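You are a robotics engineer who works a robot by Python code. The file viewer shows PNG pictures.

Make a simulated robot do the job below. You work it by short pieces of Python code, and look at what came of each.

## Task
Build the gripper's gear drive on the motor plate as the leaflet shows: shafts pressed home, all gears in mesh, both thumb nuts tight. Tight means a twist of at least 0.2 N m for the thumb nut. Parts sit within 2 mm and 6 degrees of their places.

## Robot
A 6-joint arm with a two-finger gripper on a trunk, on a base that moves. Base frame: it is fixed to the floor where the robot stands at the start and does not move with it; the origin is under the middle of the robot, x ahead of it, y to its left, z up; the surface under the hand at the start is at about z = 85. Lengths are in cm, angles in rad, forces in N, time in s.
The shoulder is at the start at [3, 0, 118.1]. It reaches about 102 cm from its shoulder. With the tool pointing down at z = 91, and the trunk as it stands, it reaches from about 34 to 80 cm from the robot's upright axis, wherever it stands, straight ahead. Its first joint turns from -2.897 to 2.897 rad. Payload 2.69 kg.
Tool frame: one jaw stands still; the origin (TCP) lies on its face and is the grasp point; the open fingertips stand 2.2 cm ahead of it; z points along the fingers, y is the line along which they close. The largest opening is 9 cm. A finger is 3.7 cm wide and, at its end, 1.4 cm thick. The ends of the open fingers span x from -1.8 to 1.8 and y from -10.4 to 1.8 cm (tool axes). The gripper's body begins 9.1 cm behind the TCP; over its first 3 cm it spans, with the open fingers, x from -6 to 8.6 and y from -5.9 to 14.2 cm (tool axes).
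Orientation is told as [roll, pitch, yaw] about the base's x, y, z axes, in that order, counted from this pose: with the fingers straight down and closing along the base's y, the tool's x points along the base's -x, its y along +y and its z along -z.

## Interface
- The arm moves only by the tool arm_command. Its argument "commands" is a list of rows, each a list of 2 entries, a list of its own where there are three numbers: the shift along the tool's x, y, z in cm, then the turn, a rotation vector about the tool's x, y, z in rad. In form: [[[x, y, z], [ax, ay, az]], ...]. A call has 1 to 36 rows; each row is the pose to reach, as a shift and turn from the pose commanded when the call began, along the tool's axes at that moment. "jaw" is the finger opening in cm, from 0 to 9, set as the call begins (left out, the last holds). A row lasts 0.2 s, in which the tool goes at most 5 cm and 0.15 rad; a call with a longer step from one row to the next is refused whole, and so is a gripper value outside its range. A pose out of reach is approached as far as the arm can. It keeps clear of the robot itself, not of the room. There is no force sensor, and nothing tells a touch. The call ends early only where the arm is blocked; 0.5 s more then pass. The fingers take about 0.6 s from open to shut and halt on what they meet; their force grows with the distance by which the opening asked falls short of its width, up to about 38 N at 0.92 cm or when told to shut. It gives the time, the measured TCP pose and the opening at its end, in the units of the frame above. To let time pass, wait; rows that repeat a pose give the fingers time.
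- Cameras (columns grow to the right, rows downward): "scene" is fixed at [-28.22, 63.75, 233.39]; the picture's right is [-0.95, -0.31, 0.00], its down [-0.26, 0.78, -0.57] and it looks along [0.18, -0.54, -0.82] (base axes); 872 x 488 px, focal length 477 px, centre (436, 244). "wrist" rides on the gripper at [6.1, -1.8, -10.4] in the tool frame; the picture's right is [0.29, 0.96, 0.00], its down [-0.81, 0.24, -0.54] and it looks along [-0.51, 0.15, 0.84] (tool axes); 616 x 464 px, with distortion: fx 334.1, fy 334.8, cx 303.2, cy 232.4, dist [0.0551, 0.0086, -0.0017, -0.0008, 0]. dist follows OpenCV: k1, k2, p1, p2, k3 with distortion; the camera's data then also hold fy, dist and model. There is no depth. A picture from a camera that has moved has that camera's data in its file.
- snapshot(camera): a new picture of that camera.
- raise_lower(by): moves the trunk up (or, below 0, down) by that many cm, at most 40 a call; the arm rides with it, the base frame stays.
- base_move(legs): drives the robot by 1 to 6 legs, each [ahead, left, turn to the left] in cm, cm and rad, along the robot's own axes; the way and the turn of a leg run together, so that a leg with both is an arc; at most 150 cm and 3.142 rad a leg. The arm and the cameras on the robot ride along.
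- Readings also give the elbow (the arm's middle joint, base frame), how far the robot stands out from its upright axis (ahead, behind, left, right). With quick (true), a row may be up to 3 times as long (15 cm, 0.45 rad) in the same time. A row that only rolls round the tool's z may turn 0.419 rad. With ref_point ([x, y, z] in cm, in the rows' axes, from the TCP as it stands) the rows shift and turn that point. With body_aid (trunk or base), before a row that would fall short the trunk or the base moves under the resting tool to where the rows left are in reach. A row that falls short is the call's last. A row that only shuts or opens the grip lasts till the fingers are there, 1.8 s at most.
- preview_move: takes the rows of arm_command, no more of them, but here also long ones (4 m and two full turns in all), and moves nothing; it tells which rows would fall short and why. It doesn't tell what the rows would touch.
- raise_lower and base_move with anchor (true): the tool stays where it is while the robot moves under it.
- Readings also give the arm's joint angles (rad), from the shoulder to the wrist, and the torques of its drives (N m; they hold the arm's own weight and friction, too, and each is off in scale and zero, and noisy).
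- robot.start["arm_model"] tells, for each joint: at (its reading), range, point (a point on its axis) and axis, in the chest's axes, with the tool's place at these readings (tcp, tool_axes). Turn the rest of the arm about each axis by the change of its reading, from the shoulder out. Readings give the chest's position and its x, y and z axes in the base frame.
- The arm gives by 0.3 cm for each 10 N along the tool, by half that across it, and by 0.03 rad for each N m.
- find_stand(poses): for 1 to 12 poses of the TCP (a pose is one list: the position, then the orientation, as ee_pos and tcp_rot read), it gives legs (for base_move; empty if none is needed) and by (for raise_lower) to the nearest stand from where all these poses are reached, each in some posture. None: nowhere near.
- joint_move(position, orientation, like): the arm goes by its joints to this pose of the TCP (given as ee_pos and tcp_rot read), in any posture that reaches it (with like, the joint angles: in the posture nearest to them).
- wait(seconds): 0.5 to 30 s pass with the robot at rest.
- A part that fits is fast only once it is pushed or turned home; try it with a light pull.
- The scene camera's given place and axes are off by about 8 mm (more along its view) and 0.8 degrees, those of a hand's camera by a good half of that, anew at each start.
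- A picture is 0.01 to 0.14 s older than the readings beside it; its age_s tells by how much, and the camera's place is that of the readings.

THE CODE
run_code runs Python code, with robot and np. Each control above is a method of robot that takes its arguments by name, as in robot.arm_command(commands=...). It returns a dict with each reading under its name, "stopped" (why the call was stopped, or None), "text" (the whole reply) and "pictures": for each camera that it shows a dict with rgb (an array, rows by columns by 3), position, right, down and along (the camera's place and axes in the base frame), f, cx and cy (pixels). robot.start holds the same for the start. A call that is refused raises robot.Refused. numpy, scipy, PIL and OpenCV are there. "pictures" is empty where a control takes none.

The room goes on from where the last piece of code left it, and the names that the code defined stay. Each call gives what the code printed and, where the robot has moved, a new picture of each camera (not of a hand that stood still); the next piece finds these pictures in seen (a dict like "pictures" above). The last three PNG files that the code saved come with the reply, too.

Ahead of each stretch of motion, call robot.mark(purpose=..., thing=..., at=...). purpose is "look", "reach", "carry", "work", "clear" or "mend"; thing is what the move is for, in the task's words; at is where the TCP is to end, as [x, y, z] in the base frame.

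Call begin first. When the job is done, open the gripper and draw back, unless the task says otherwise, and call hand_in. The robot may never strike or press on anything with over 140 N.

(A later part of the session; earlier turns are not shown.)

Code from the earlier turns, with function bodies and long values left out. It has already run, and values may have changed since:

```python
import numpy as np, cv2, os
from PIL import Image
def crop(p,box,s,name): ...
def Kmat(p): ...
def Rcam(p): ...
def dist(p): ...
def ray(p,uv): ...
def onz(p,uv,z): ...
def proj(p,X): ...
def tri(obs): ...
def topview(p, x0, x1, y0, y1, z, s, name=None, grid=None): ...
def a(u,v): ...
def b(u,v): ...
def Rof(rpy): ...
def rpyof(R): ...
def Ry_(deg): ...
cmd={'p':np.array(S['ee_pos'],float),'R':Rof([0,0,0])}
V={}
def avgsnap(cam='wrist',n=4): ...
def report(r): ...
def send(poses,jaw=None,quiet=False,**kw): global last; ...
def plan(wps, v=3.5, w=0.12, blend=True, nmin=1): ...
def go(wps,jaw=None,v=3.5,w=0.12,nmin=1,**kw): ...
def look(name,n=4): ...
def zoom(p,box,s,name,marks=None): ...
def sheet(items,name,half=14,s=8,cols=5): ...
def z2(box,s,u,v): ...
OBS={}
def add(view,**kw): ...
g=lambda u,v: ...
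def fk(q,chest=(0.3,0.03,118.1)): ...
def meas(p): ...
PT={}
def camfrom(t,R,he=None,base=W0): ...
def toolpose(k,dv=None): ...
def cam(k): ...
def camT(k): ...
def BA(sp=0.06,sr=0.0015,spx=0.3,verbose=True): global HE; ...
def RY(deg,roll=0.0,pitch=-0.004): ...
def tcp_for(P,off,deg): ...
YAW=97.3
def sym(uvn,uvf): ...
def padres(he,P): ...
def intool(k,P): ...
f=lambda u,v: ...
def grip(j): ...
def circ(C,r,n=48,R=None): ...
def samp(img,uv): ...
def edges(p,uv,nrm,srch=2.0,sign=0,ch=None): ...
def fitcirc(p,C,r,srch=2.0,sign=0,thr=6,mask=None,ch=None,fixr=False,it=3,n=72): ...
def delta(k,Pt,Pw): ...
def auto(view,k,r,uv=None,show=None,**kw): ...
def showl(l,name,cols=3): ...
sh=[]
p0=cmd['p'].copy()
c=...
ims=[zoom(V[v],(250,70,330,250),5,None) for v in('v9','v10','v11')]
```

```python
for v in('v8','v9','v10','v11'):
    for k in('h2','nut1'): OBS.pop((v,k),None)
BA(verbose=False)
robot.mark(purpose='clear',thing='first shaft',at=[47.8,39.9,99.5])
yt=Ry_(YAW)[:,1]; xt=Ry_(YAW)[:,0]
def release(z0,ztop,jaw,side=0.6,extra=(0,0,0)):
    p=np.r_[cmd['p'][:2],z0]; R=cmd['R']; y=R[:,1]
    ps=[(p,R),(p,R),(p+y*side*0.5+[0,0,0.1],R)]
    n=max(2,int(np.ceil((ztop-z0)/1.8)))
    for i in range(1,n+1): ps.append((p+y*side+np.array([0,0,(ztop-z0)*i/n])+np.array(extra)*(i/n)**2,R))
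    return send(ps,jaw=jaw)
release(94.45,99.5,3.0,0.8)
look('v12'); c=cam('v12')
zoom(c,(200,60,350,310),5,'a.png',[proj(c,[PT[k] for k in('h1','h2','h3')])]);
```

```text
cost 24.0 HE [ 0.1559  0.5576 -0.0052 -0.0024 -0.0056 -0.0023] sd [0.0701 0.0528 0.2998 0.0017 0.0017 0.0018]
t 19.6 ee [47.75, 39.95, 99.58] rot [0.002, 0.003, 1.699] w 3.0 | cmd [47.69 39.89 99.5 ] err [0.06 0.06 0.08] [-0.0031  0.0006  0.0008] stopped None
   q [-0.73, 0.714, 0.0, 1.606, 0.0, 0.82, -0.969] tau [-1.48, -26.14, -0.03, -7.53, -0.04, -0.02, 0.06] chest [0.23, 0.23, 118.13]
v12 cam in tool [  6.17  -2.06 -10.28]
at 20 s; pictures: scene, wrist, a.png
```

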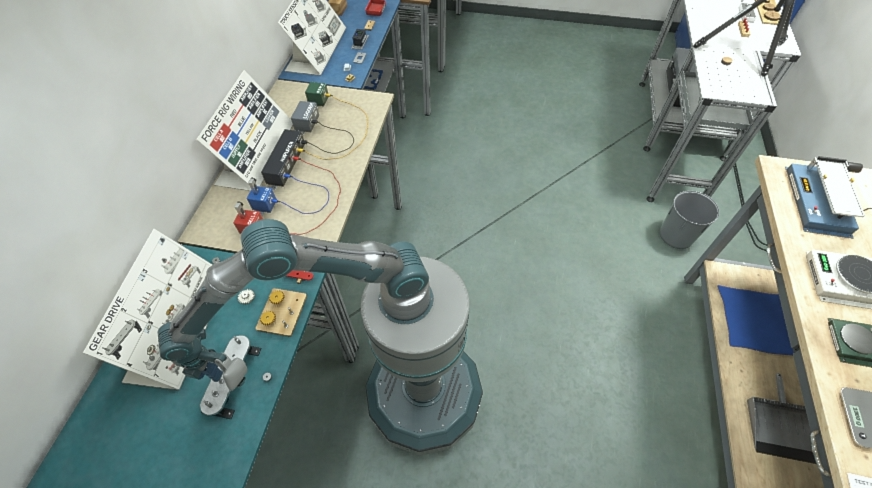

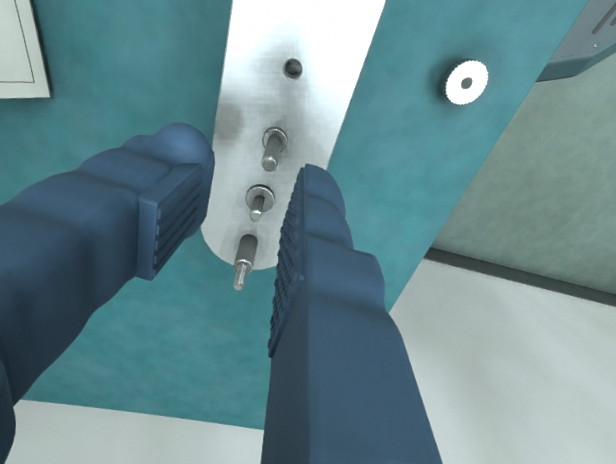

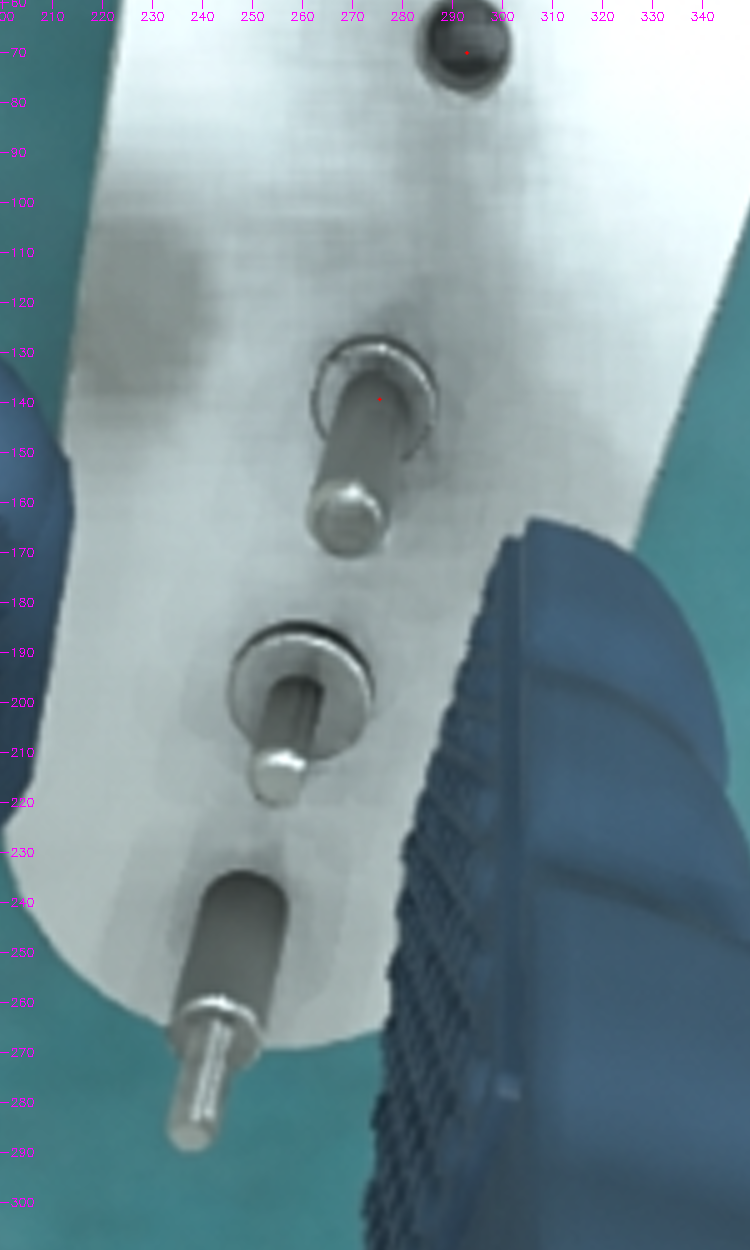

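```python
def enh(p,lo,hi):
    q=dict(p); q['rgb']=np.clip((p['img']-lo)/(hi-lo)*255,0,255).astype(np.uint8); return q
p=avgsnap('wrist',12); V['v12']['img']=p['img']; V['v12']['rgb']=p['rgb']
zoom(enh(V['v12'],40,220),(238,178,282,226),22,'a.png')
zoom(enh(V['v8'],40,220),(235,220,295,290),14,'b.png')
zoom(enh(V['v2'],40,220),(70,420,110,464),20,'c.png');
```

```text
at 20 s; pictures: a.png, b.png, c.png
```

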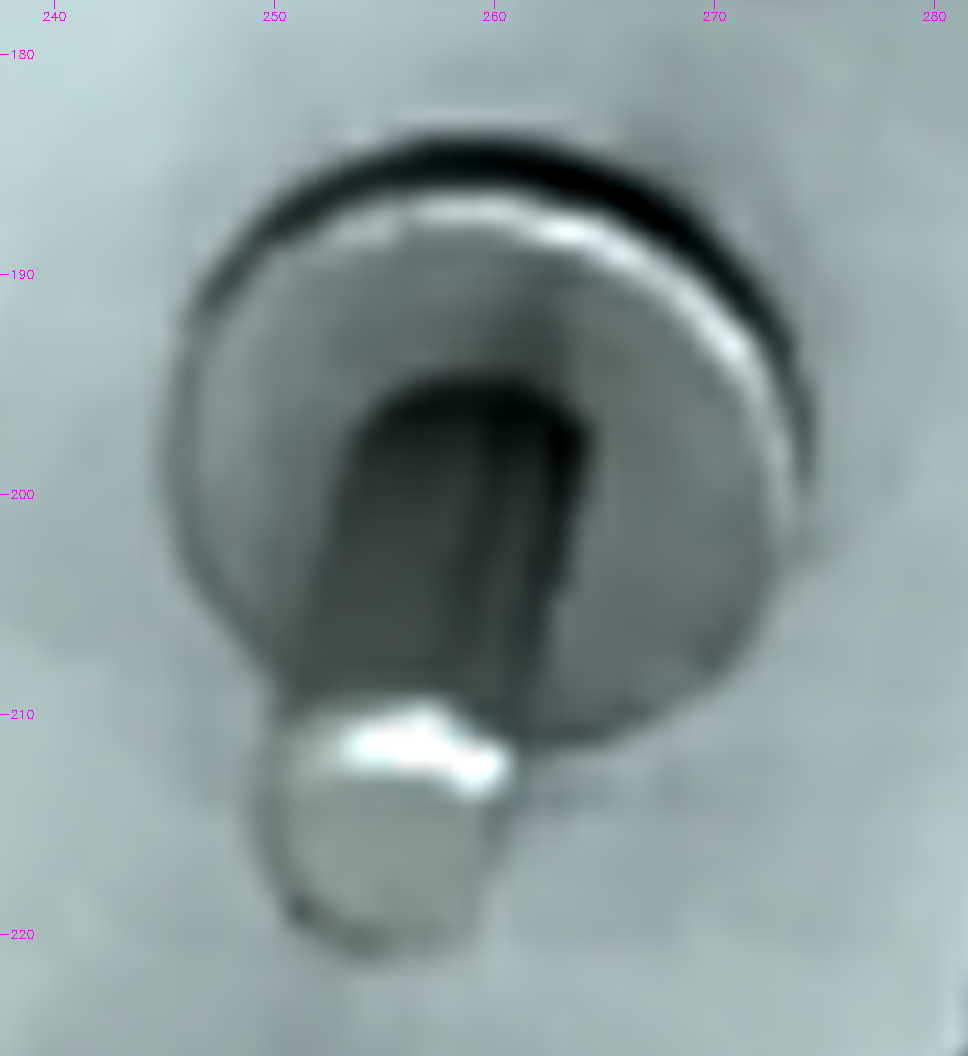

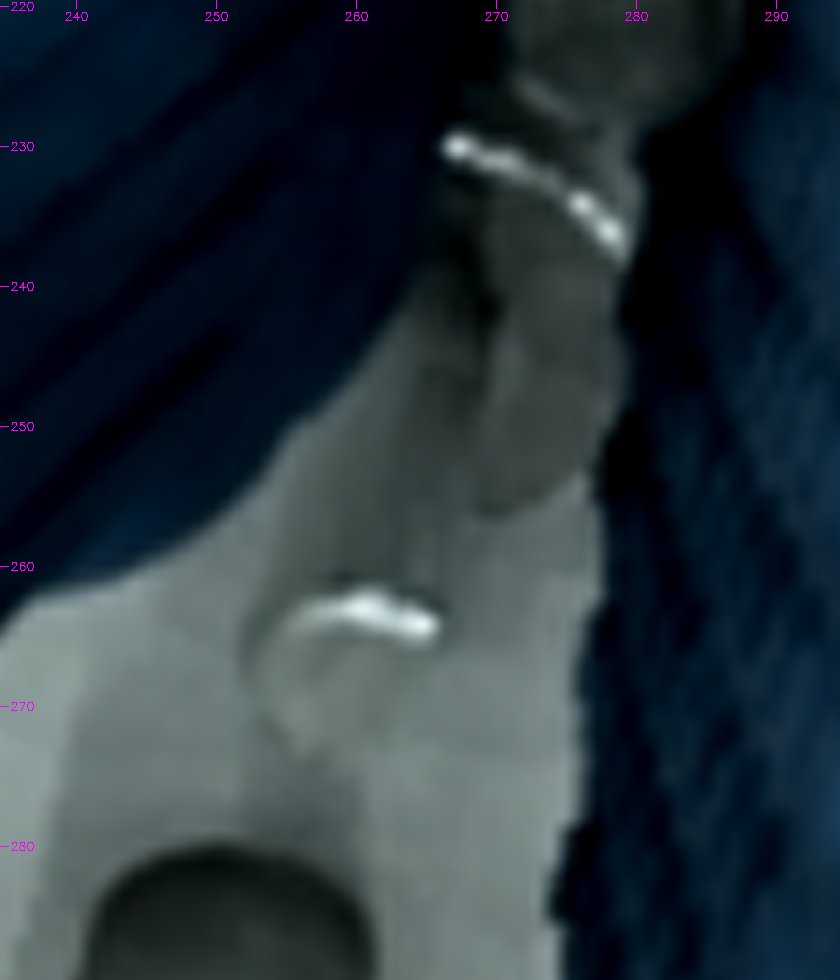

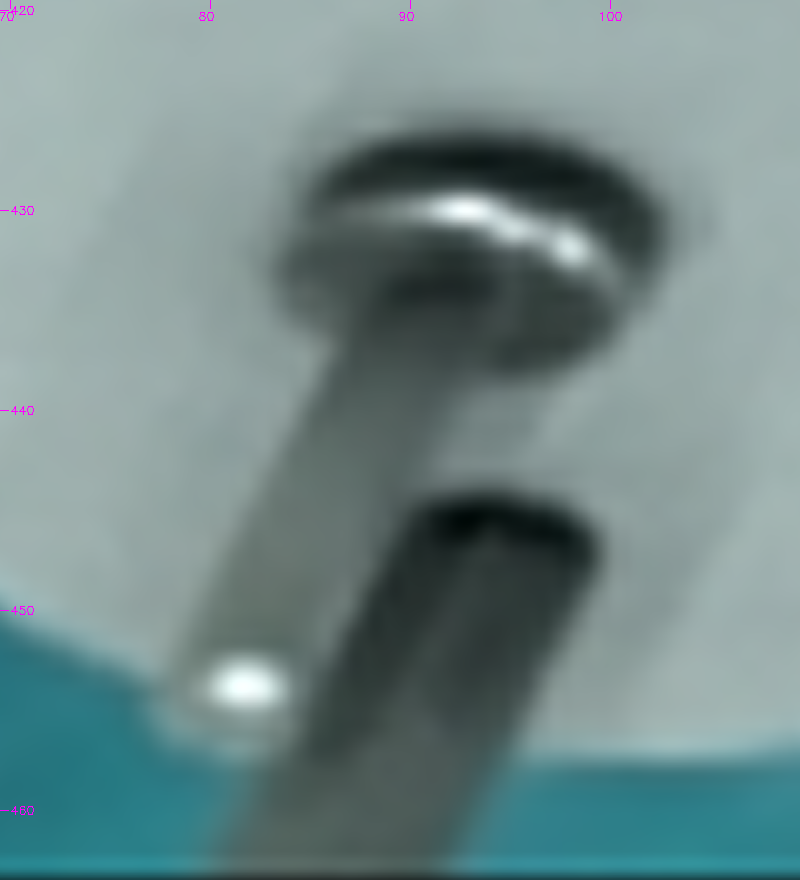

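```python
auto('v12','h2',0.49,uv=(292.5,68.5),sign=1,srch=1.3); auto('v12','nut1',0.34,uv=(466.5,83),sign=1,srch=2.5)
f=lambda u,v:z2((200,60),5,u,v)
add('v12',t3=f(349,526),mb=f(300,698),mt=(255.2,216.3),pB=f(215,1036),tB=f(191,1133))
f=lambda u,v:z2((225,225),12,u,v)
add('v6',pB=f(384,511),tB=f(343,762))
add('v2',mb=(92.0,433.6),mt=(80.8,455.2),pA=(72.3,356.3),tA=(58.0,377.0))
add('v0',pA=(493.3,216.3),tA=(500.6,224.3))
BA(verbose=False)
for k in('pA','tA','pB','tB','mb','mt','h1','h2','h3'): print(k,np.round(PT[k],2))
cT=camT('v6'); print(onz(cT,(279.1,220.6),intool('v4',PT['s1'])[2]),onz(cT,(283.0,180.3),intool('v4',PT['c1'])[2]))
def chain(segs):
    save=dict(cmd); out=[]
    for wps,v in segs:
        ps=plan(wps,v=v); out+=ps; cmd['p'],cmd['R']=ps[-1]
    cmd.update(save); return out
tg=tcp_for(PT['s2'],[0.25,-0.39,-0.3],YAW)
robot.mark(purpose='reach',thing='second shaft',at=list(tg))
send(chain([([([45.5,31,101],None),([42.2,17,99],None),(tcp_for(PT['s2'],[0.25,-0.9,4],YAW),RY(YAW,0,0))],3.8),([(tcp_for(PT['s2'],[0.25,-0.75,1.2],YAW),None),(tg,None)],1.5)]),jaw=2.0)
look('v13'); c=cam('v13')
zoom(c,(200,130,340,330),6,'a.png',[proj(c,[PT[k] for k in('s2','s3','c2','c3')])]);
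```

```text
v12 h2 r 0.488 n 59 sd 0.01 uv [292.3  69.2] off [ 0.05 -0.02  0.  ]
v12 nut1 r 0.34 n 72 sd 0.008 uv [466.2  82.8] off [ 0.05 -0.04  0.  ]
cost 29.7 HE [ 0.1704  0.5516 -0.0059 -0.0026 -0.006  -0.0018] sd [0.0688 0.0518 0.2997 0.0016 0.0016 0.0016]
pA [50.54 26.98 93.9 ]
tA [50.54 27.02 95.62]
pB [48.01 47.11 93.82]
tB [48.11 46.45 96.36]
mb [48.46 43.65 91.38]
mt [48.47 43.74 93.37]
h1 [50.01 31.45 91.04]
h2 [49.4  36.26 91.04]
h3 [48.93 39.87 91.04]
[ 0.22153075 -0.30451051 -0.23615487] [ 0.21784606 -0.33710849  3.20094056]
t 23.0 ee [41.43, 10.99, 89.94] rot [0.003, 0.003, 1.699] w 1.96 | cmd [41.5  10.95 89.98] err [-0.07  0.04 -0.04] [-0.0034  0.0026  0.0008] stopped None
   q [-0.279, 0.609, 0.0, 2.274, -0.007, 0.26, -1.412] tau [-1.27, -20.04, 0.2, -3.15, -0.11, 0.08, 0.01] chest [0.3, 0.04, 118.09]
v13 cam in tool [  6.12  -1.96 -10.62]
at 23 s; pictures: scene, wrist, a.png
```

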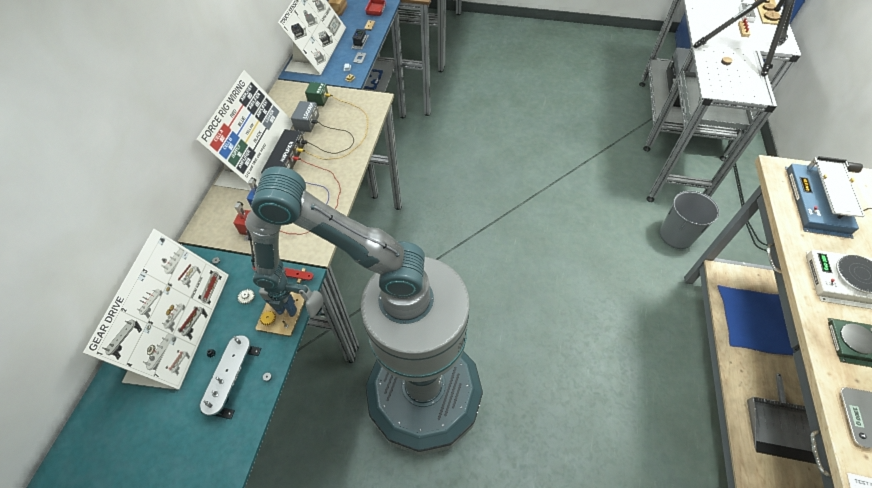

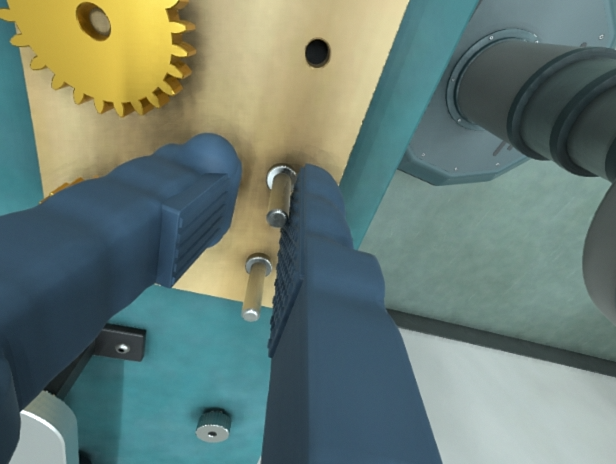

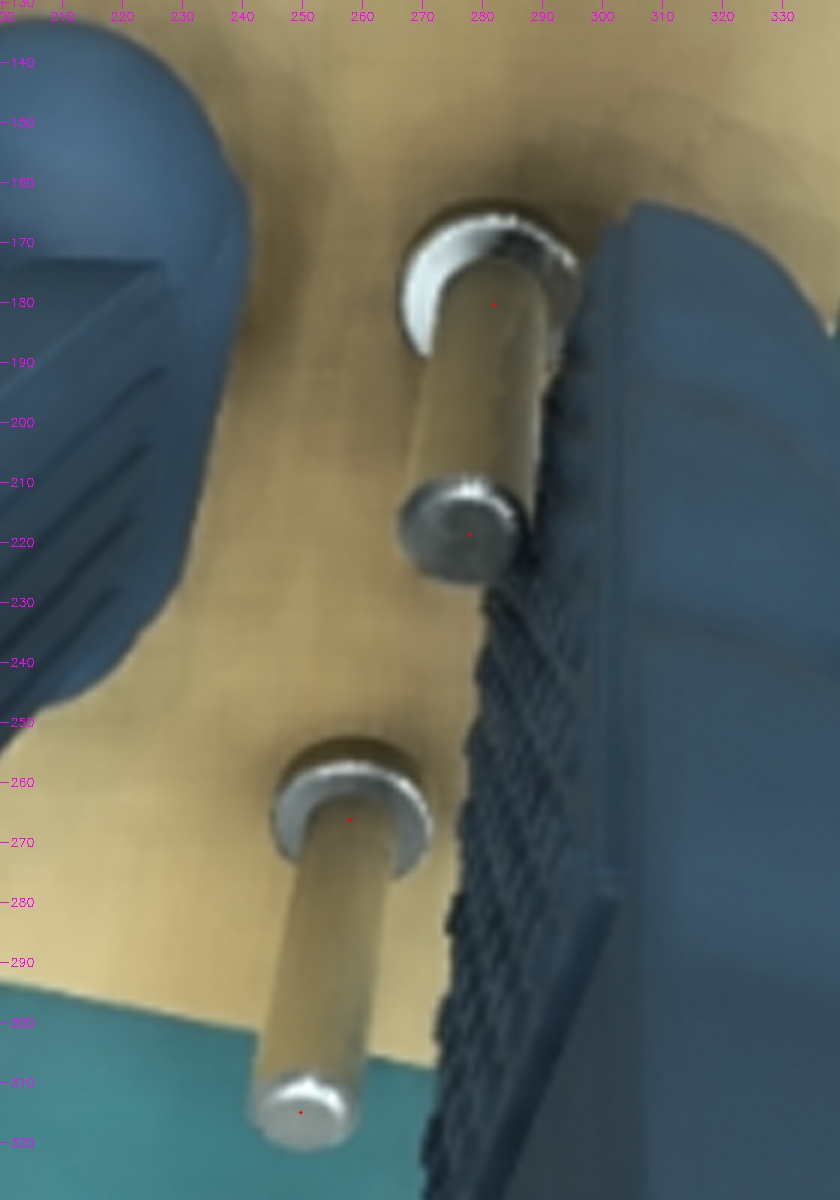

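```python
f=lambda u,v:z2((200,130),6,u,v)
add('v13',s2=f(463,536),c2=f(492,301),s3=f(304,1122),c3=f(352,821))
auto('v13','g1',0.42,uv=(94,20),sign=1,srch=3); auto('v13','nut1',0.34,uv=(212,433.5),sign=1,srch=2)
grip(0)
def carry_shaft(h):
    p0=cmd['p'].copy(); th=tcp_for(PT[h],[0.24,-0.34,5.5],YAW)+[-0.05,-0.03,0]
    robot.mark(purpose='carry',thing='shaft',at=list(th-[0,0,2]))
    mid=[([44.3,min(24,th[1]-7),100.0],None),(th+[-2.0,-1.5,3.0],None),(th+[0,0,1.3],None),(th,None)]
    send(chain([([(p0+[0,0,2.2],None)],1.1),([(p0+[0,0.5,7],None)]+mid,3.3)]))
carry_shaft('h2')
look('v14'); c=cam('v14')
zoom(c,(230,40,350,250),6,'a.png',[proj(c,[PT[k] for k in('h1','h2','h3')])]);
```

```text
v13 g1 r 0.446 n 67 sd 0.012 uv [93.5 21.4] off [-0.04  0.02  0.  ]
v13 nut1 r 0.303 n 72 sd 0.026 uv [212.2 433.4] off [-0.07 -0.01  0.  ]
t 23.7 ee [41.44, 11.02, 89.92] rot [0.007, 0.003, 1.7] w 0.8 | cmd [41.5  10.95 89.98] err [-0.06  0.07 -0.06] [-0.0039  0.0066  0.0018] stopped None
   q [-0.281, 0.609, 0.0, 2.272, -0.007, 0.262, -1.41] tau [-0.95, -19.81, 0.1, -2.93, -0.07, 0.14, 0.0] chest [0.3, 0.04, 118.09]
t 27.9 ee [48.81, 36.5, 96.51] rot [0.005, 0.003, 1.7] w 0.8 | cmd [48.98 36.42 96.54] err [-0.17  0.08 -0.03] [-0.0036  0.0046  0.0018] stopped None
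   q [-0.674, 0.737, 0.0, 1.665, 0.0, 0.744, -1.025] tau [-0.89, -26.27, 0.04, -6.7, -0.07, 0.09, -0.03] chest [0.32, 0.16, 118.07]
v14 cam in tool [  6.15  -1.94 -10.36]
at 28 s; pictures: scene, wrist, a.png
```

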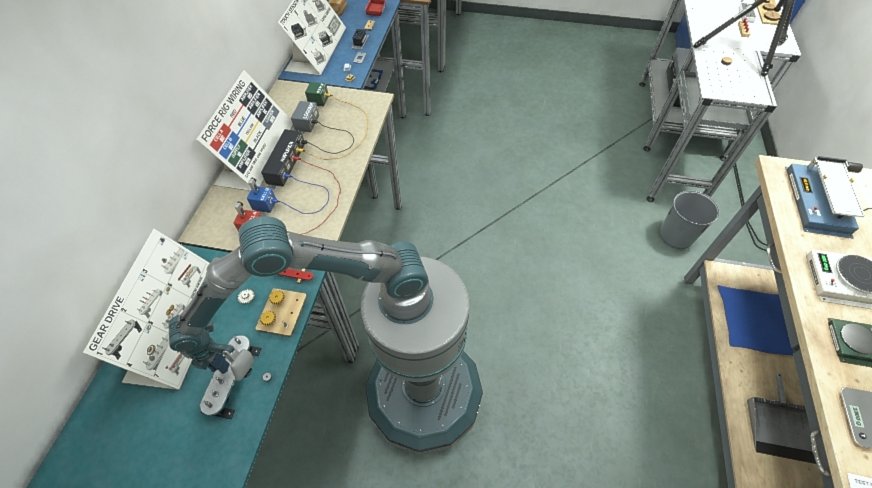

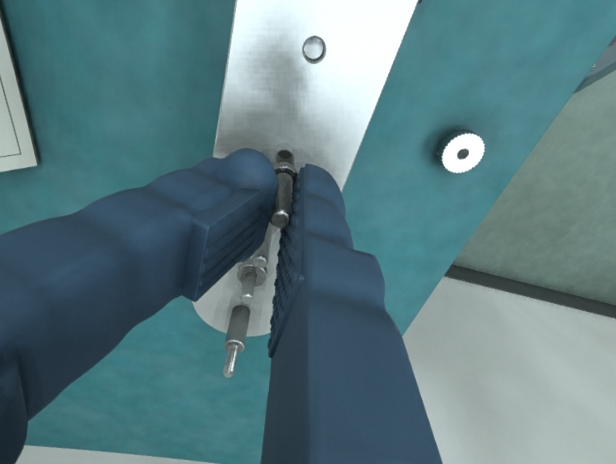

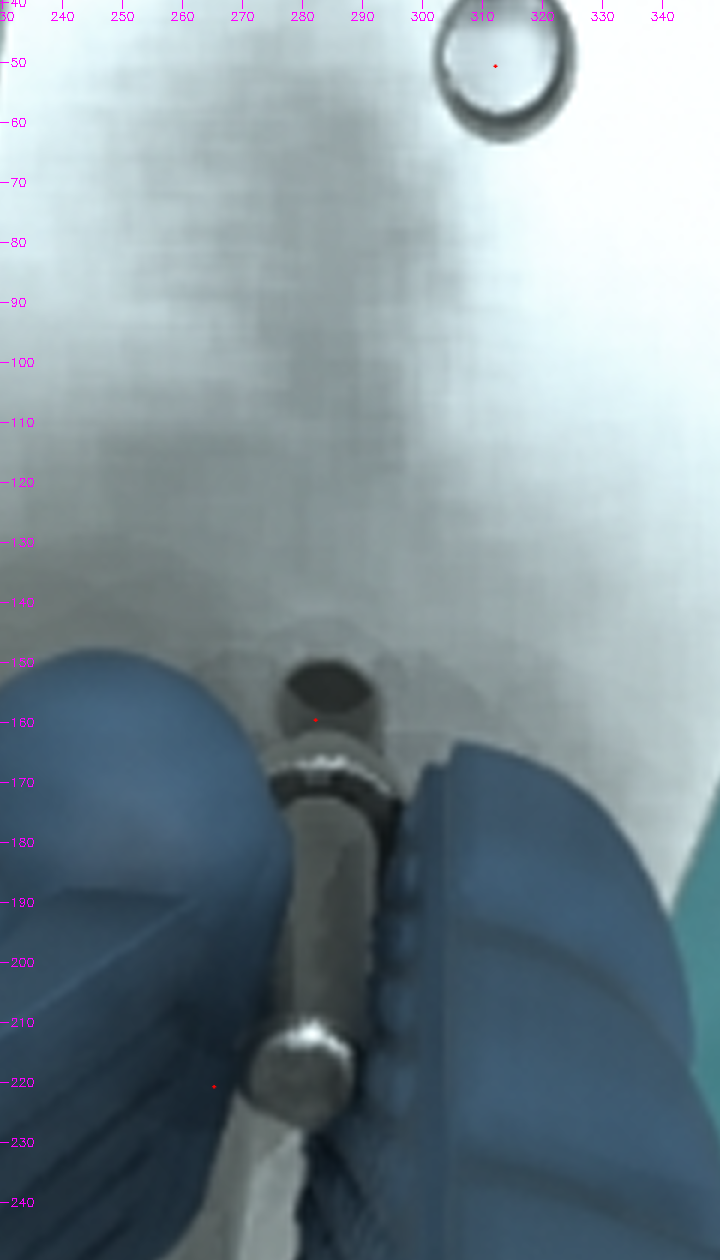

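```python
sh=[]
auto('v14','h1',0.49,uv=(313.6,48.8),sign=1,srch=1.5,show=sh); auto('v14','nut1',0.34,uv=(463,153.5),sign=1,srch=2,show=sh)
auto('v14','h2',0.49,uv=(284.2,158.5),sign=1,show=sh,srch=1.2,fixr=True,mask=lambda uv:uv[:,1]<162)
OBS[('v14','h2')]+=(0,-0.5)
BA(verbose=False); showl(sh,'a.png')
def shaft_in_hand(v,uvtop,uvcol,ztop):
    cT=camT(v); top=onz(cT,uvtop,ztop); col=onz(cT,uvcol,ztop+3.44); return top,col,col+(col-top)/3.44*1.28
top,col,tip=shaft_in_hand('v14',(279.7,219.8),(283.4,179.8),intool('v13',PT['s2'])[2]); print(top,col,tip)
print(intool('v14',PT['h2']),delta('v14',tip,PT['h2']),rpyof(toolpose('v14')[1]))
cT=camT('v14')
zoom(cT,(255,140,315,240),12,'b.png',[proj(cT,circ(top,0.3)),proj(cT,circ(col,0.38)),(proj(cT,circ(intool('v14',PT['h2']),0.49)),(0,255,0))]);
zoom(enh(V['v14'],40,220),(215,250,285,385),9,'c.png');
```

```text
v14 h1 r 0.489 n 72 sd 0.004 uv [313.7  49.7] off [-0.05 -0.06  0.  ]
v14 nut1 r 0.338 n 72 sd 0.009 uv [462.5 153.6] off [-0.05 -0.08  0.  ]
v14 h2 r 0.49 n 33 sd 0.016 uv [283.7 159.5] off [-0.07 -0.04  0.  ]
cost 44.4 HE [ 0.1716  0.56   -0.0156 -0.0024 -0.0057 -0.0016] sd [0.0647 0.0508 0.2997 0.0016 0.0015 0.0015]
[ 0.27043912 -0.28889067 -0.25619069] [ 0.25462478 -0.3230694   3.18380931] [ 0.24874038 -0.33578706  4.46380931]
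[ 0.32979227 -0.44208634  5.44333147] [ 0.11130077 -0.07056998 -0.97977785] [0.0050428  0.00324183 1.69907556]
at 28 s; pictures: a.png, b.png, c.png
```

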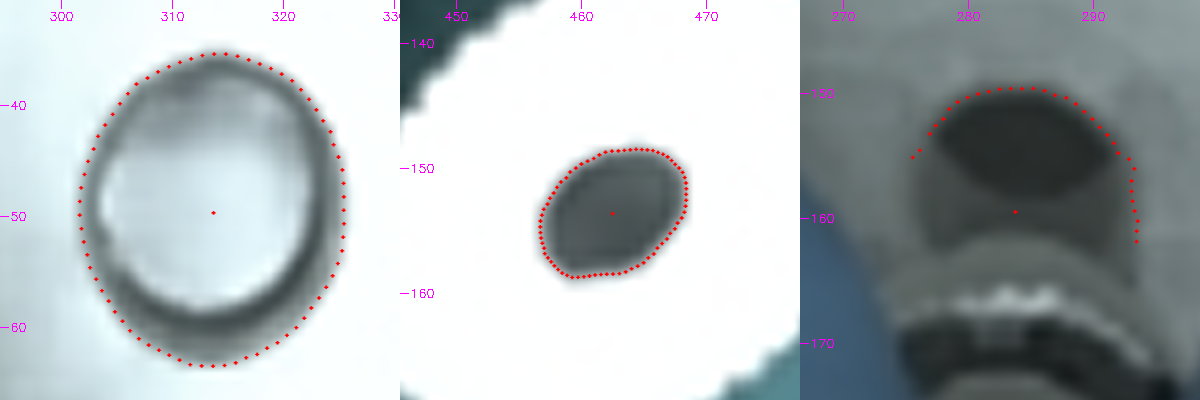

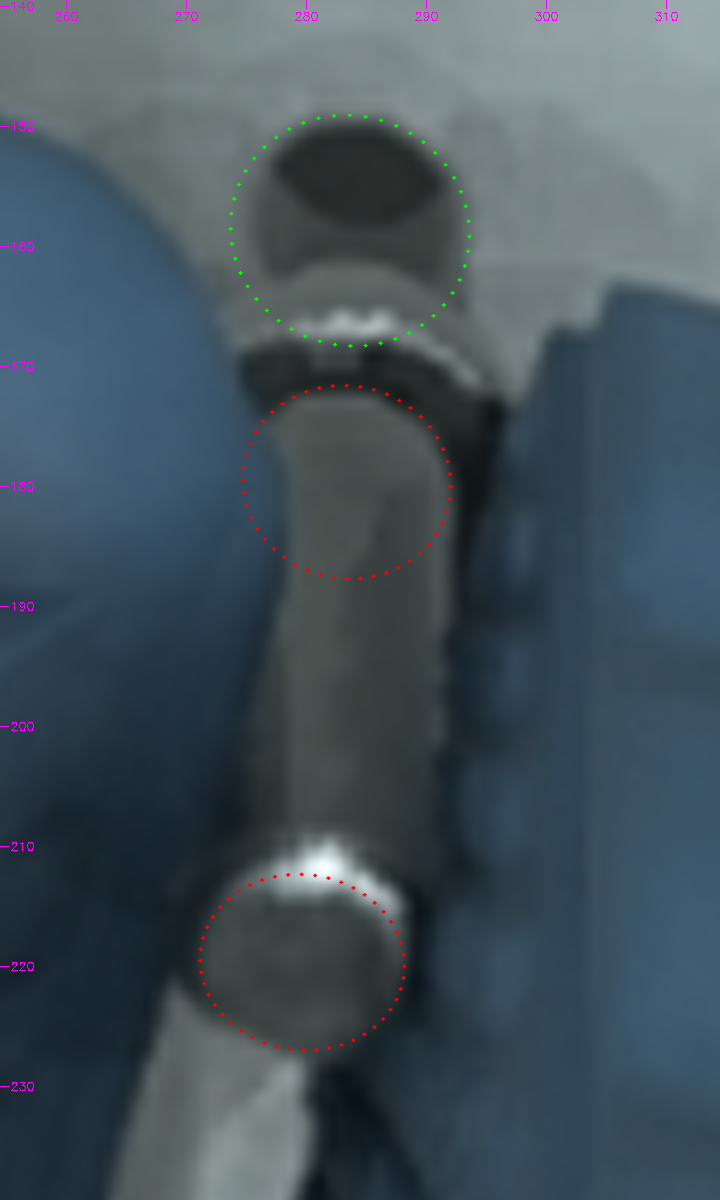

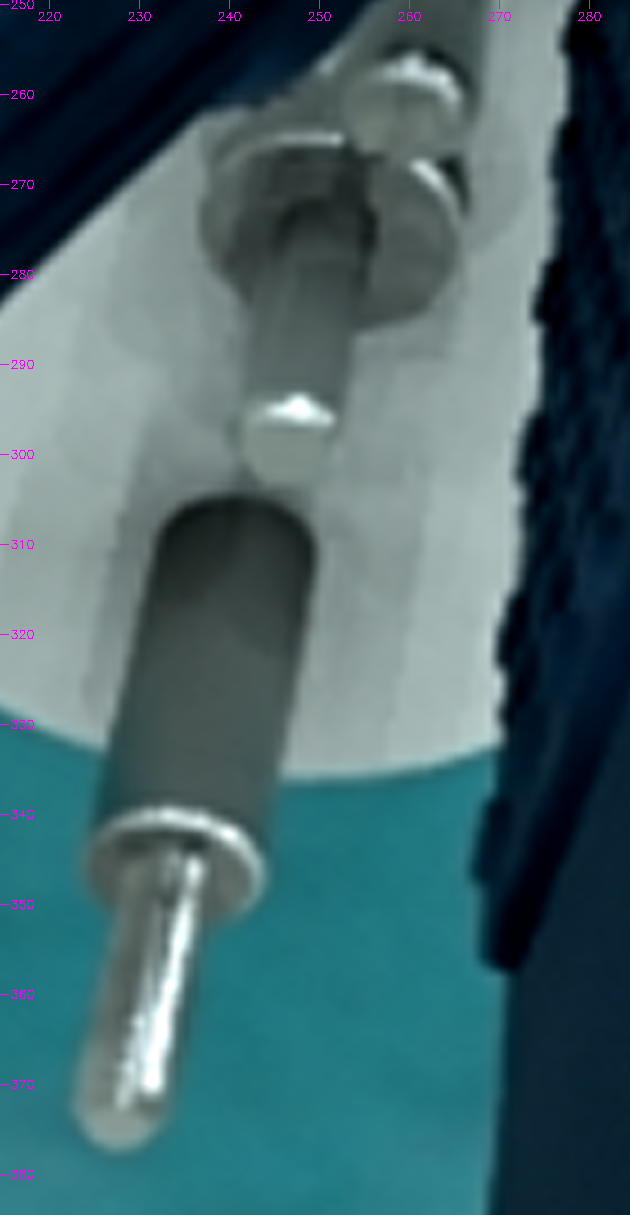

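```python
add('v14',t3=(259.3,262.0),mb=(251.5,275.3),mt=(246.6,299.5),pB=(234.2,346.6),tB=(227.6,374.3))
def press_shaft(dxy,tag):
    p0=cmd['p']+[dxy[0],dxy[1],0]; R=cmd['R']
    robot.mark(purpose='work',thing='shaft',at=[p0[0],p0[1],94.5])
    r=send([(np.r_[p0[:2],z],R) for z in(96.25,95.85,95.45,95.05,94.7)])
    if r['ee_pos'][2]>95.25: print('not entered'); return False
    r=send([(np.r_[p0[:2],z],R) for z in(94.3,93.9,93.55,93.35,93.35)]); look(tag+'a')
    z=r['ee_pos'][2]
    if z>94.7: print('not home'); return False
    r=send([(np.r_[p0[:2],zz],R) for zz in(93.9,94.45,94.75,94.75)]); look(tag+'b')
    ims=[zoom(V[v],(250,30,330,250),5,None) for v in(tag+'a',tag+'b')]; Image.fromarray(np.hstack(ims)).save('a.png')
    return True
press_shaft((0.09,-0.06),'v15')
```

```text
t 29.2 ee [48.97, 36.44, 95.05] rot [0.007, 0.001, 1.7] w 0.8 | cmd [49.07 36.36 94.7 ] err [-0.1   0.08  0.35] [-0.0019  0.0068  0.0018] stopped None
   q [-0.67, 0.764, 0.0, 1.662, 0.0, 0.717, -1.028] tau [-0.47, -22.73, 0.03, -5.96, -0.2, -0.26, 0.01] chest [0.2, 0.16, 118.11]
t 30.3 ee [49.09, 36.37, 94.53] rot [0.005, 0.005, 1.7] w 0.8 | cmd [49.07 36.36 93.35] err [0.02 0.01 1.18] [-0.0056  0.0043  0.0018] stopped None
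   q [-0.67, 0.782, 0.0, 1.651, -0.002, 0.714, -1.026] tau [0.23, -12.68, 0.12, -2.86, -0.41, -1.3, 0.01] chest [0.04, 0.18, 118.08]
v15a cam in tool [  6.02  -1.91 -10.33]
t 31.2 ee [49.09, 36.36, 94.54] rot [0.007, 0.001, 1.7] w 0.8 | cmd [49.07 36.36 94.75] err [ 0.02 -0.   -0.21] [-0.0019  0.0068  0.0018] stopped None
   q [-0.67, 0.77, 0.0, 1.667, 0.002, 0.707, -1.031] tau [0.08, -31.85, 0.07, -8.75, -0.3, -0.1, -0.02] chest [0.42, 0.32, 118.06]
v15b cam in tool [  5.98  -1.75 -10.4 ]
at 31 s; pictures: scene, wrist, a.png
```

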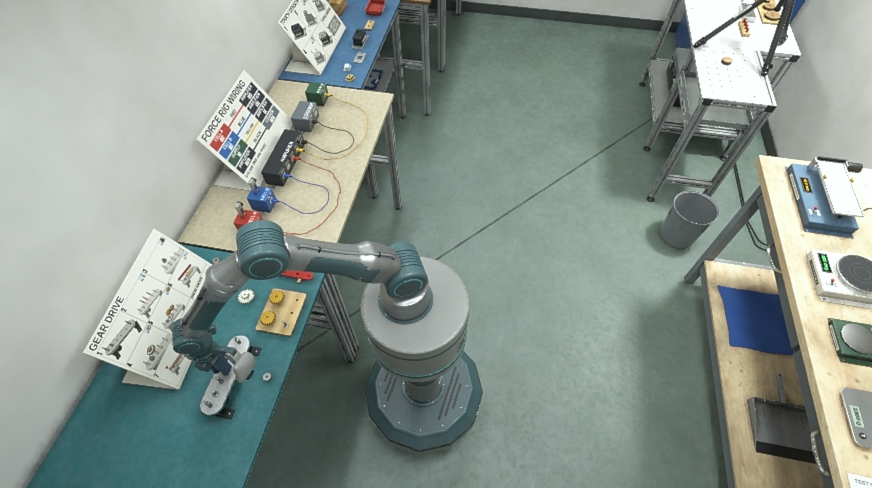

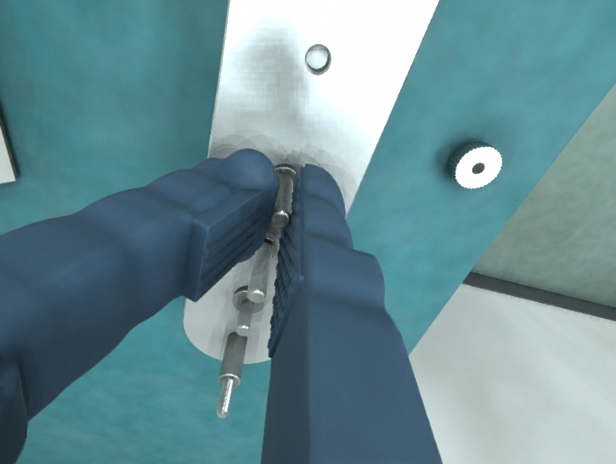

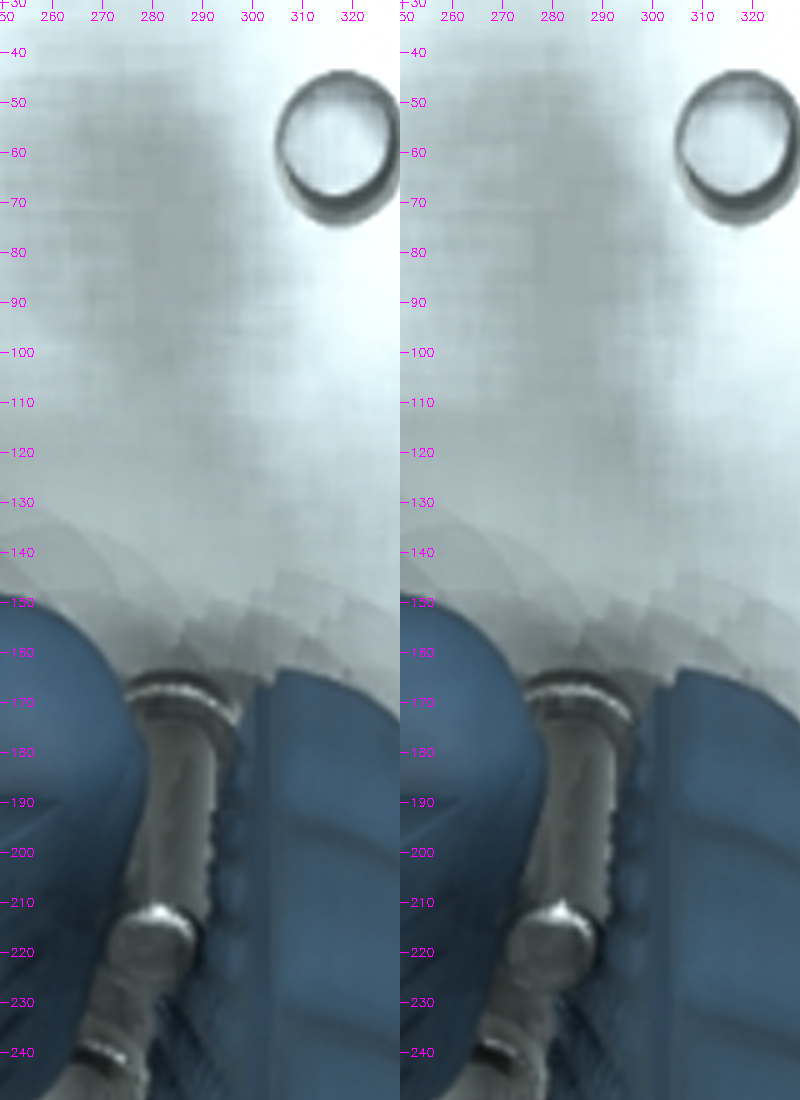

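```python
auto('v15b','h1',0.49,uv=(317.8,59),sign=1,srch=1.5); auto('v15b','nut1',0.34,uv=(478,168),sign=1,srch=2)
robot.mark(purpose='clear',thing='second shaft',at=[48.4,36.3,98.5])
release(94.52,98.5,2.0,0.6,extra=(-0.5,-0.5,0))
tg=tcp_for(PT['s3'],[0.25,-0.38,-0.3],YAW)
robot.mark(purpose='reach',thing='third shaft',at=list(tg))
send(chain([([([44.5,30,99.8],None),([41.5,20,97.5],None),(tcp_for(PT['s3'],[0.25,-0.9,4],YAW),RY(YAW,0,0))],3.8),([(tcp_for(PT['s3'],[0.25,-0.75,1.2],YAW),None),(tg,None)],1.5)]))
look('v16'); c=cam('v16')
zoom(c,(200,130,340,330),6,'a.png',[proj(c,[PT[k] for k in('s3','c3')])]);
```

```text
v15b h1 r 0.493 n 70 sd 0.004 uv [317.6  59.5] off [-0. -0.  0.]
v15b nut1 r 0.346 n 72 sd 0.006 uv [477.9 168. ] off [-0.08 -0.01  0.  ]
t 32.8 ee [48.14, 35.73, 98.58] rot [-0.003, 0.0, 1.697] w 2.0 | cmd [47.98 35.78 98.5 ] err [ 0.16 -0.05  0.08] [ 0.0004 -0.003  -0.0012] stopped None
   q [-0.672, 0.679, 0.0, 1.709, -0.002, 0.747, -1.025] tau [-1.06, -25.74, 0.03, -6.92, -0.1, 0.12, 0.04] chest [0.28, 0.17, 118.04]
t 36.0 ee [40.77, 15.94, 90.02] rot [-0.002, 0.0, 1.697] w 2.0 | cmd [40.82 15.87 90.  ] err [-0.05  0.07  0.02] [ 0.0003 -0.002  -0.0012] stopped None
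   q [-0.4, 0.616, 0.0, 2.251, -0.003, 0.271, -1.297] tau [-0.75, -19.37, 0.15, -3.4, 0.0, 0.02, -0.04] chest [0.3, 0.12, 118.14]
v16 cam in tool [  6.14  -1.93 -10.32]
at 36 s; pictures: scene, wrist, a.png
```

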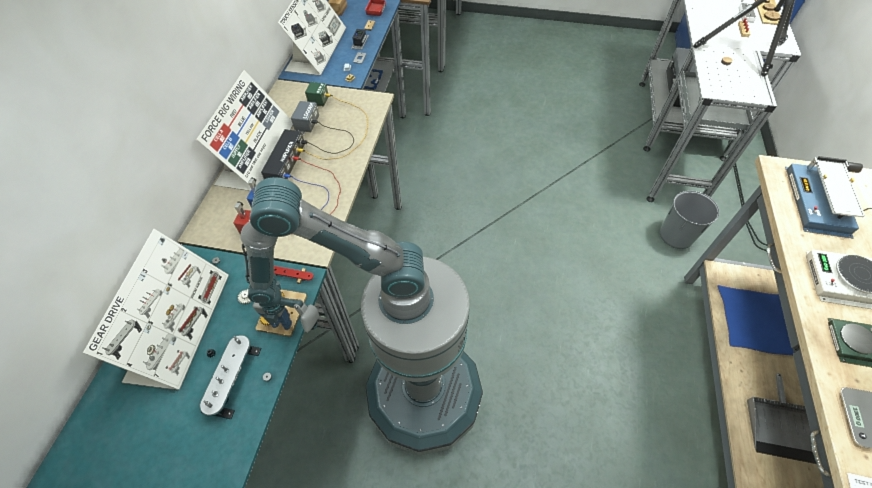

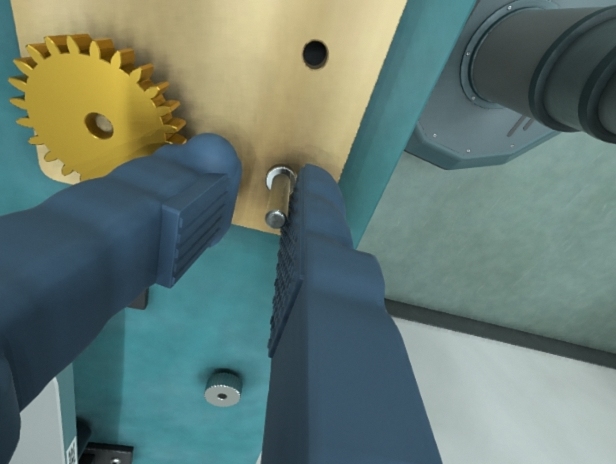

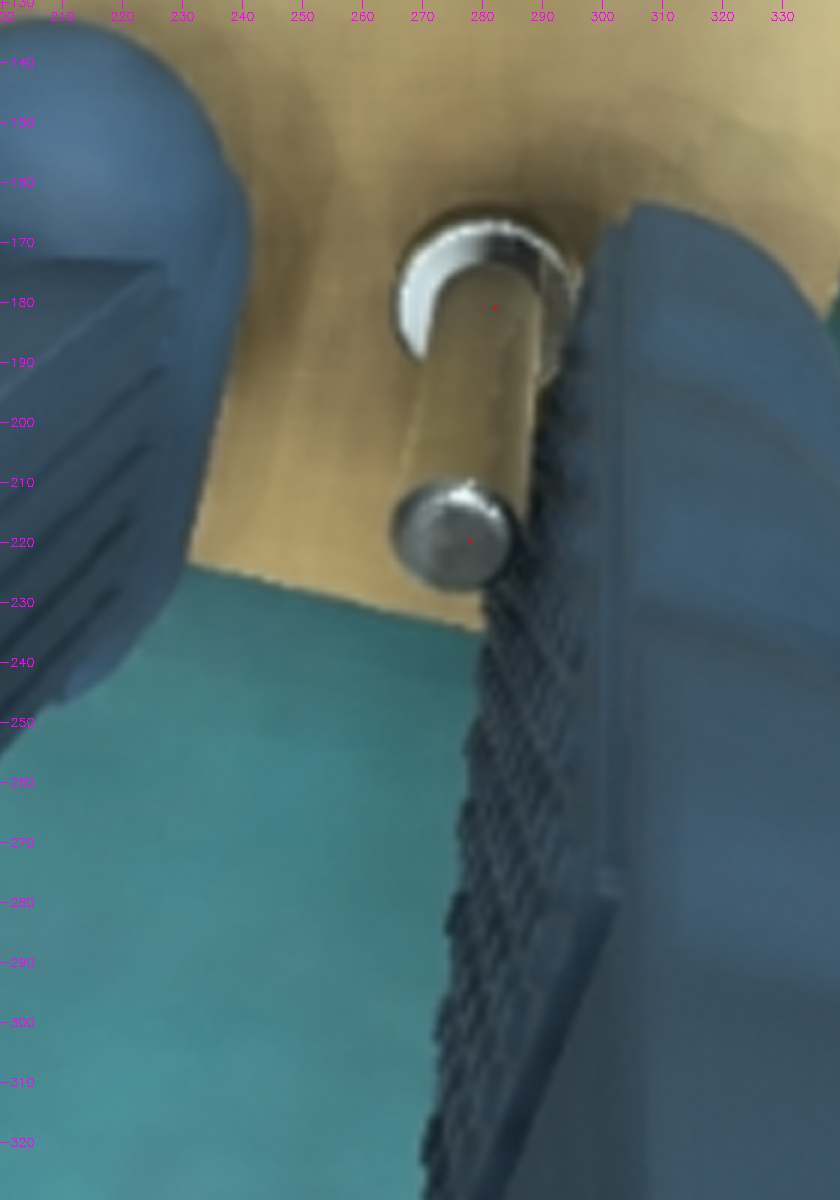

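```python
f=lambda u,v:z2((200,130),6,u,v)
add('v16',s3=f(454,544),c3=f(486,306))
auto('v16','nut1',0.32,uv=(222,396),sign=1,srch=2)
PT['g2']=onz(cam('v16'),(99.5,125),PT['g1'][2]); auto('v16','g2',0.44,sign=1,srch=2.5)
grip(0)
carry_shaft('h1')
look('v17'); c=cam('v17')
zoom(c,(230,40,350,250),6,'a.png',[proj(c,circ(PT['h1'],0.49))]);
```

```text
v16 nut1 r 0.313 n 72 sd 0.013 uv [221.9 395.8] off [ 0.08 -0.12  0.  ]
v16 g2 r 0.437 n 72 sd 0.008 uv [ 99.  125.6] off [0.01 0.03 0.  ]
t 36.8 ee [40.81, 15.96, 90.04] rot [-0.002, 0.0, 1.697] w 0.78 | cmd [40.82 15.87 90.  ] err [-0.01  0.09  0.04] [ 0.0003 -0.002  -0.0012] stopped None
   q [-0.4, 0.616, 0.0, 2.25, -0.005, 0.272, -1.293] tau [-1.24, -20.1, 0.06, -3.19, -0.08, 0.12, -0.01] chest [0.3, 0.12, 118.14]
t 40.0 ee [49.78, 31.57, 96.56] rot [-0.002, 0.0, 1.697] w 0.78 | cmd [49.58 31.6  96.54] err [ 0.2  -0.03  0.02] [ 0.0003 -0.002  -0.0012] stopped None
   q [-0.595, 0.691, 0.0, 1.756, -0.002, 0.693, -1.101] tau [-0.73, -25.76, 0.06, -6.35, 0.02, 0.05, -0.02] chest [0.29, 0.14, 118.06]
v17 cam in tool [  6.11  -1.77 -10.53]
at 40 s; pictures: scene, wrist, a.png
```

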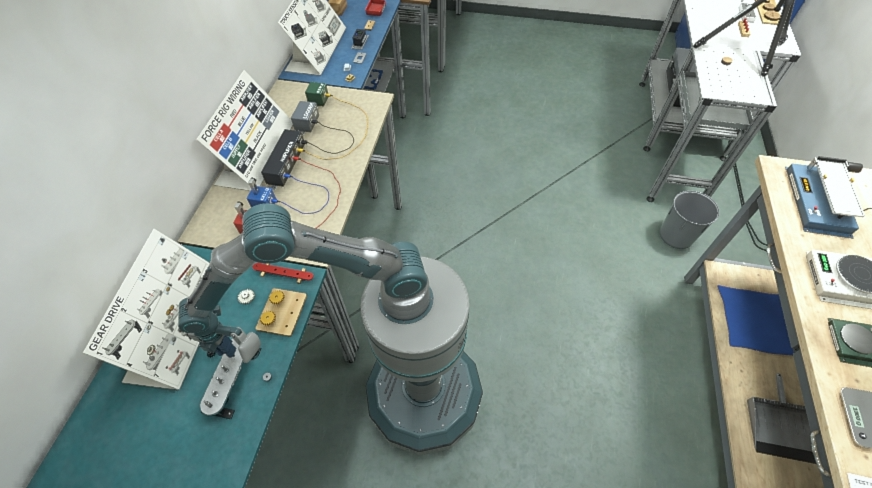

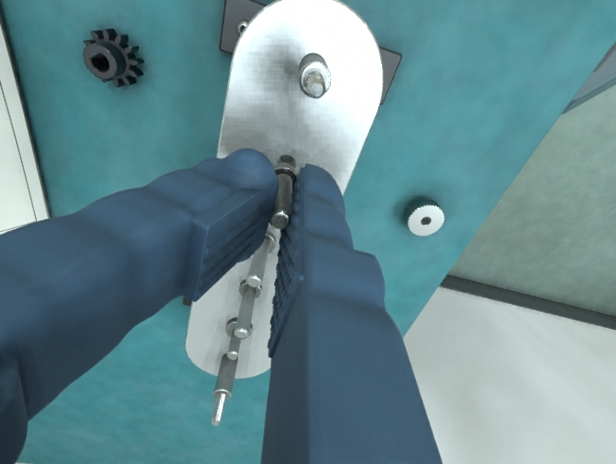

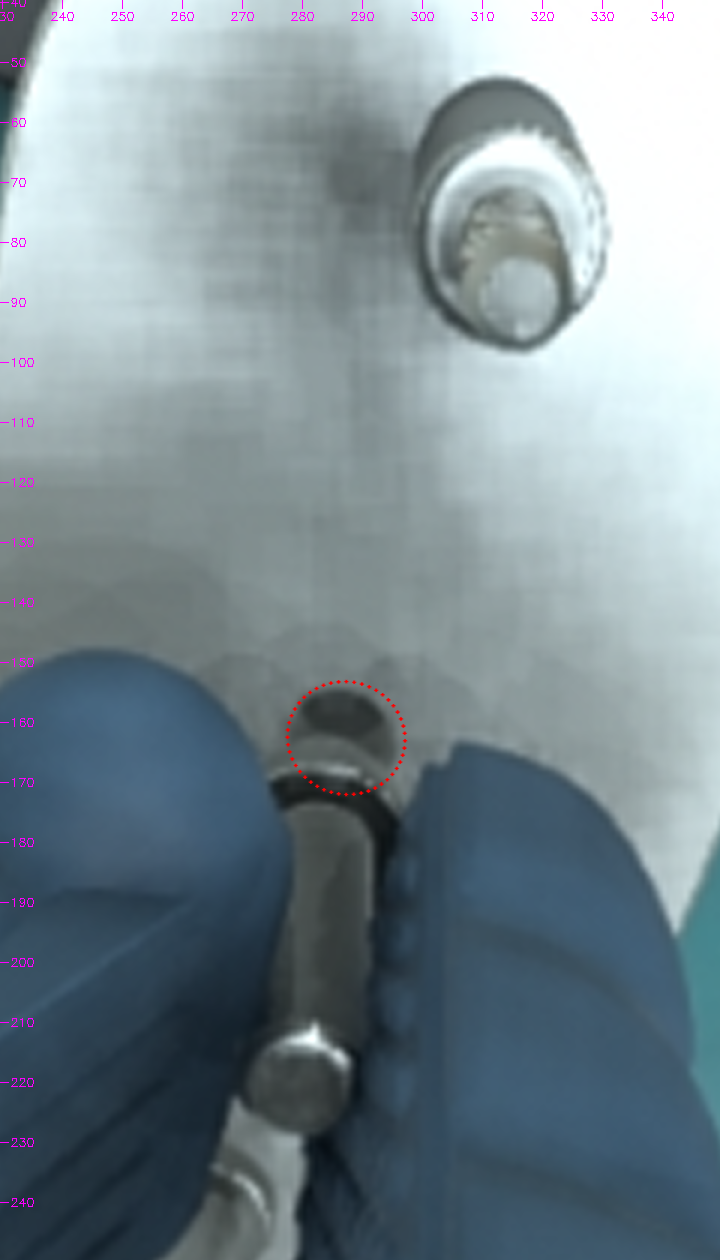

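```python
sh=[]
auto('v17','nut1',0.32,uv=(425.5,221),sign=1,srch=2,show=sh)
auto('v17','h1',0.49,uv=(286.2,163.5),sign=1,show=sh,srch=1.2,fixr=True,thr=4,mask=lambda uv:uv[:,1]<164)
OBS[('v17','h1')]+=(0,-0.5)
add('v17',tA=(316.0,89.2),pA=(315.0,79.2))
showl(sh,'a.png',2)
p=avgsnap('wrist',10); V['v17']['img']=p['img']; V['v17']['rgb']=p['rgb']
zoom(enh(V['v17'],0,130),(75,20,155,100),12,'b.png')
zoom(enh(V['v17'],40,230),(200,260,280,435),7,'c.png');
BA(verbose=False)
top,col,tip=shaft_in_hand('v17',(279.3,221.0),(283.2,181.2),intool('v16',PT['s3'])[2]); print(top,col,tip)
print(intool('v17',PT['h1']),delta('v17',tip,PT['h1']),rpyof(toolpose('v17')[1]))
for k in('pA','tA','pB','tB','mb','mt','t3','h1','h2','h3','g1','g2','nut1'): print(k,np.round(PT[k],2))
```

```text
v17 nut1 r 0.345 n 72 sd 0.012 uv [425.6 220.6] off [0.06 0.03 0.  ]
v17 h1 r 0.49 n 32 sd 0.017 uv [285.8 164. ] off [0.04 0.1  0.  ]
cost 54.4 HE [ 0.2187  0.565  -0.026  -0.0018 -0.007  -0.0014] sd [0.0607 0.0502 0.2998 0.0016 0.0014 0.0014]
[ 0.2439955  -0.29105459 -0.26096794] [ 0.210698   -0.31788373  3.17903206] [ 0.19830823 -0.32786667  4.45903206]
[ 0.1123771  -0.27697676  5.54922403] [-0.05986003  0.07801616 -1.09033147] [-1.34291107e-03  8.44141609e-04  1.69862780e+00]
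pA [50.57 27.03 93.89]
tA [50.57 27.06 95.62]
pB [48.   46.99 93.94]
tB [48.   47.02 95.71]
mb [48.45 43.59 91.44]
mt [48.45 43.66 93.43]
t3 [48.91 39.98 94.65]
h1 [50.02 31.42 91.08]
h2 [49.4  36.21 91.09]
h3 [48.93 39.82 91.09]
g1 [48.95  7.72 88.64]
g2 [47.86 15.69 88.55]
nut1 [38.78 33.07 86.45]
at 40 s; pictures: a.png, b.png, c.png
```

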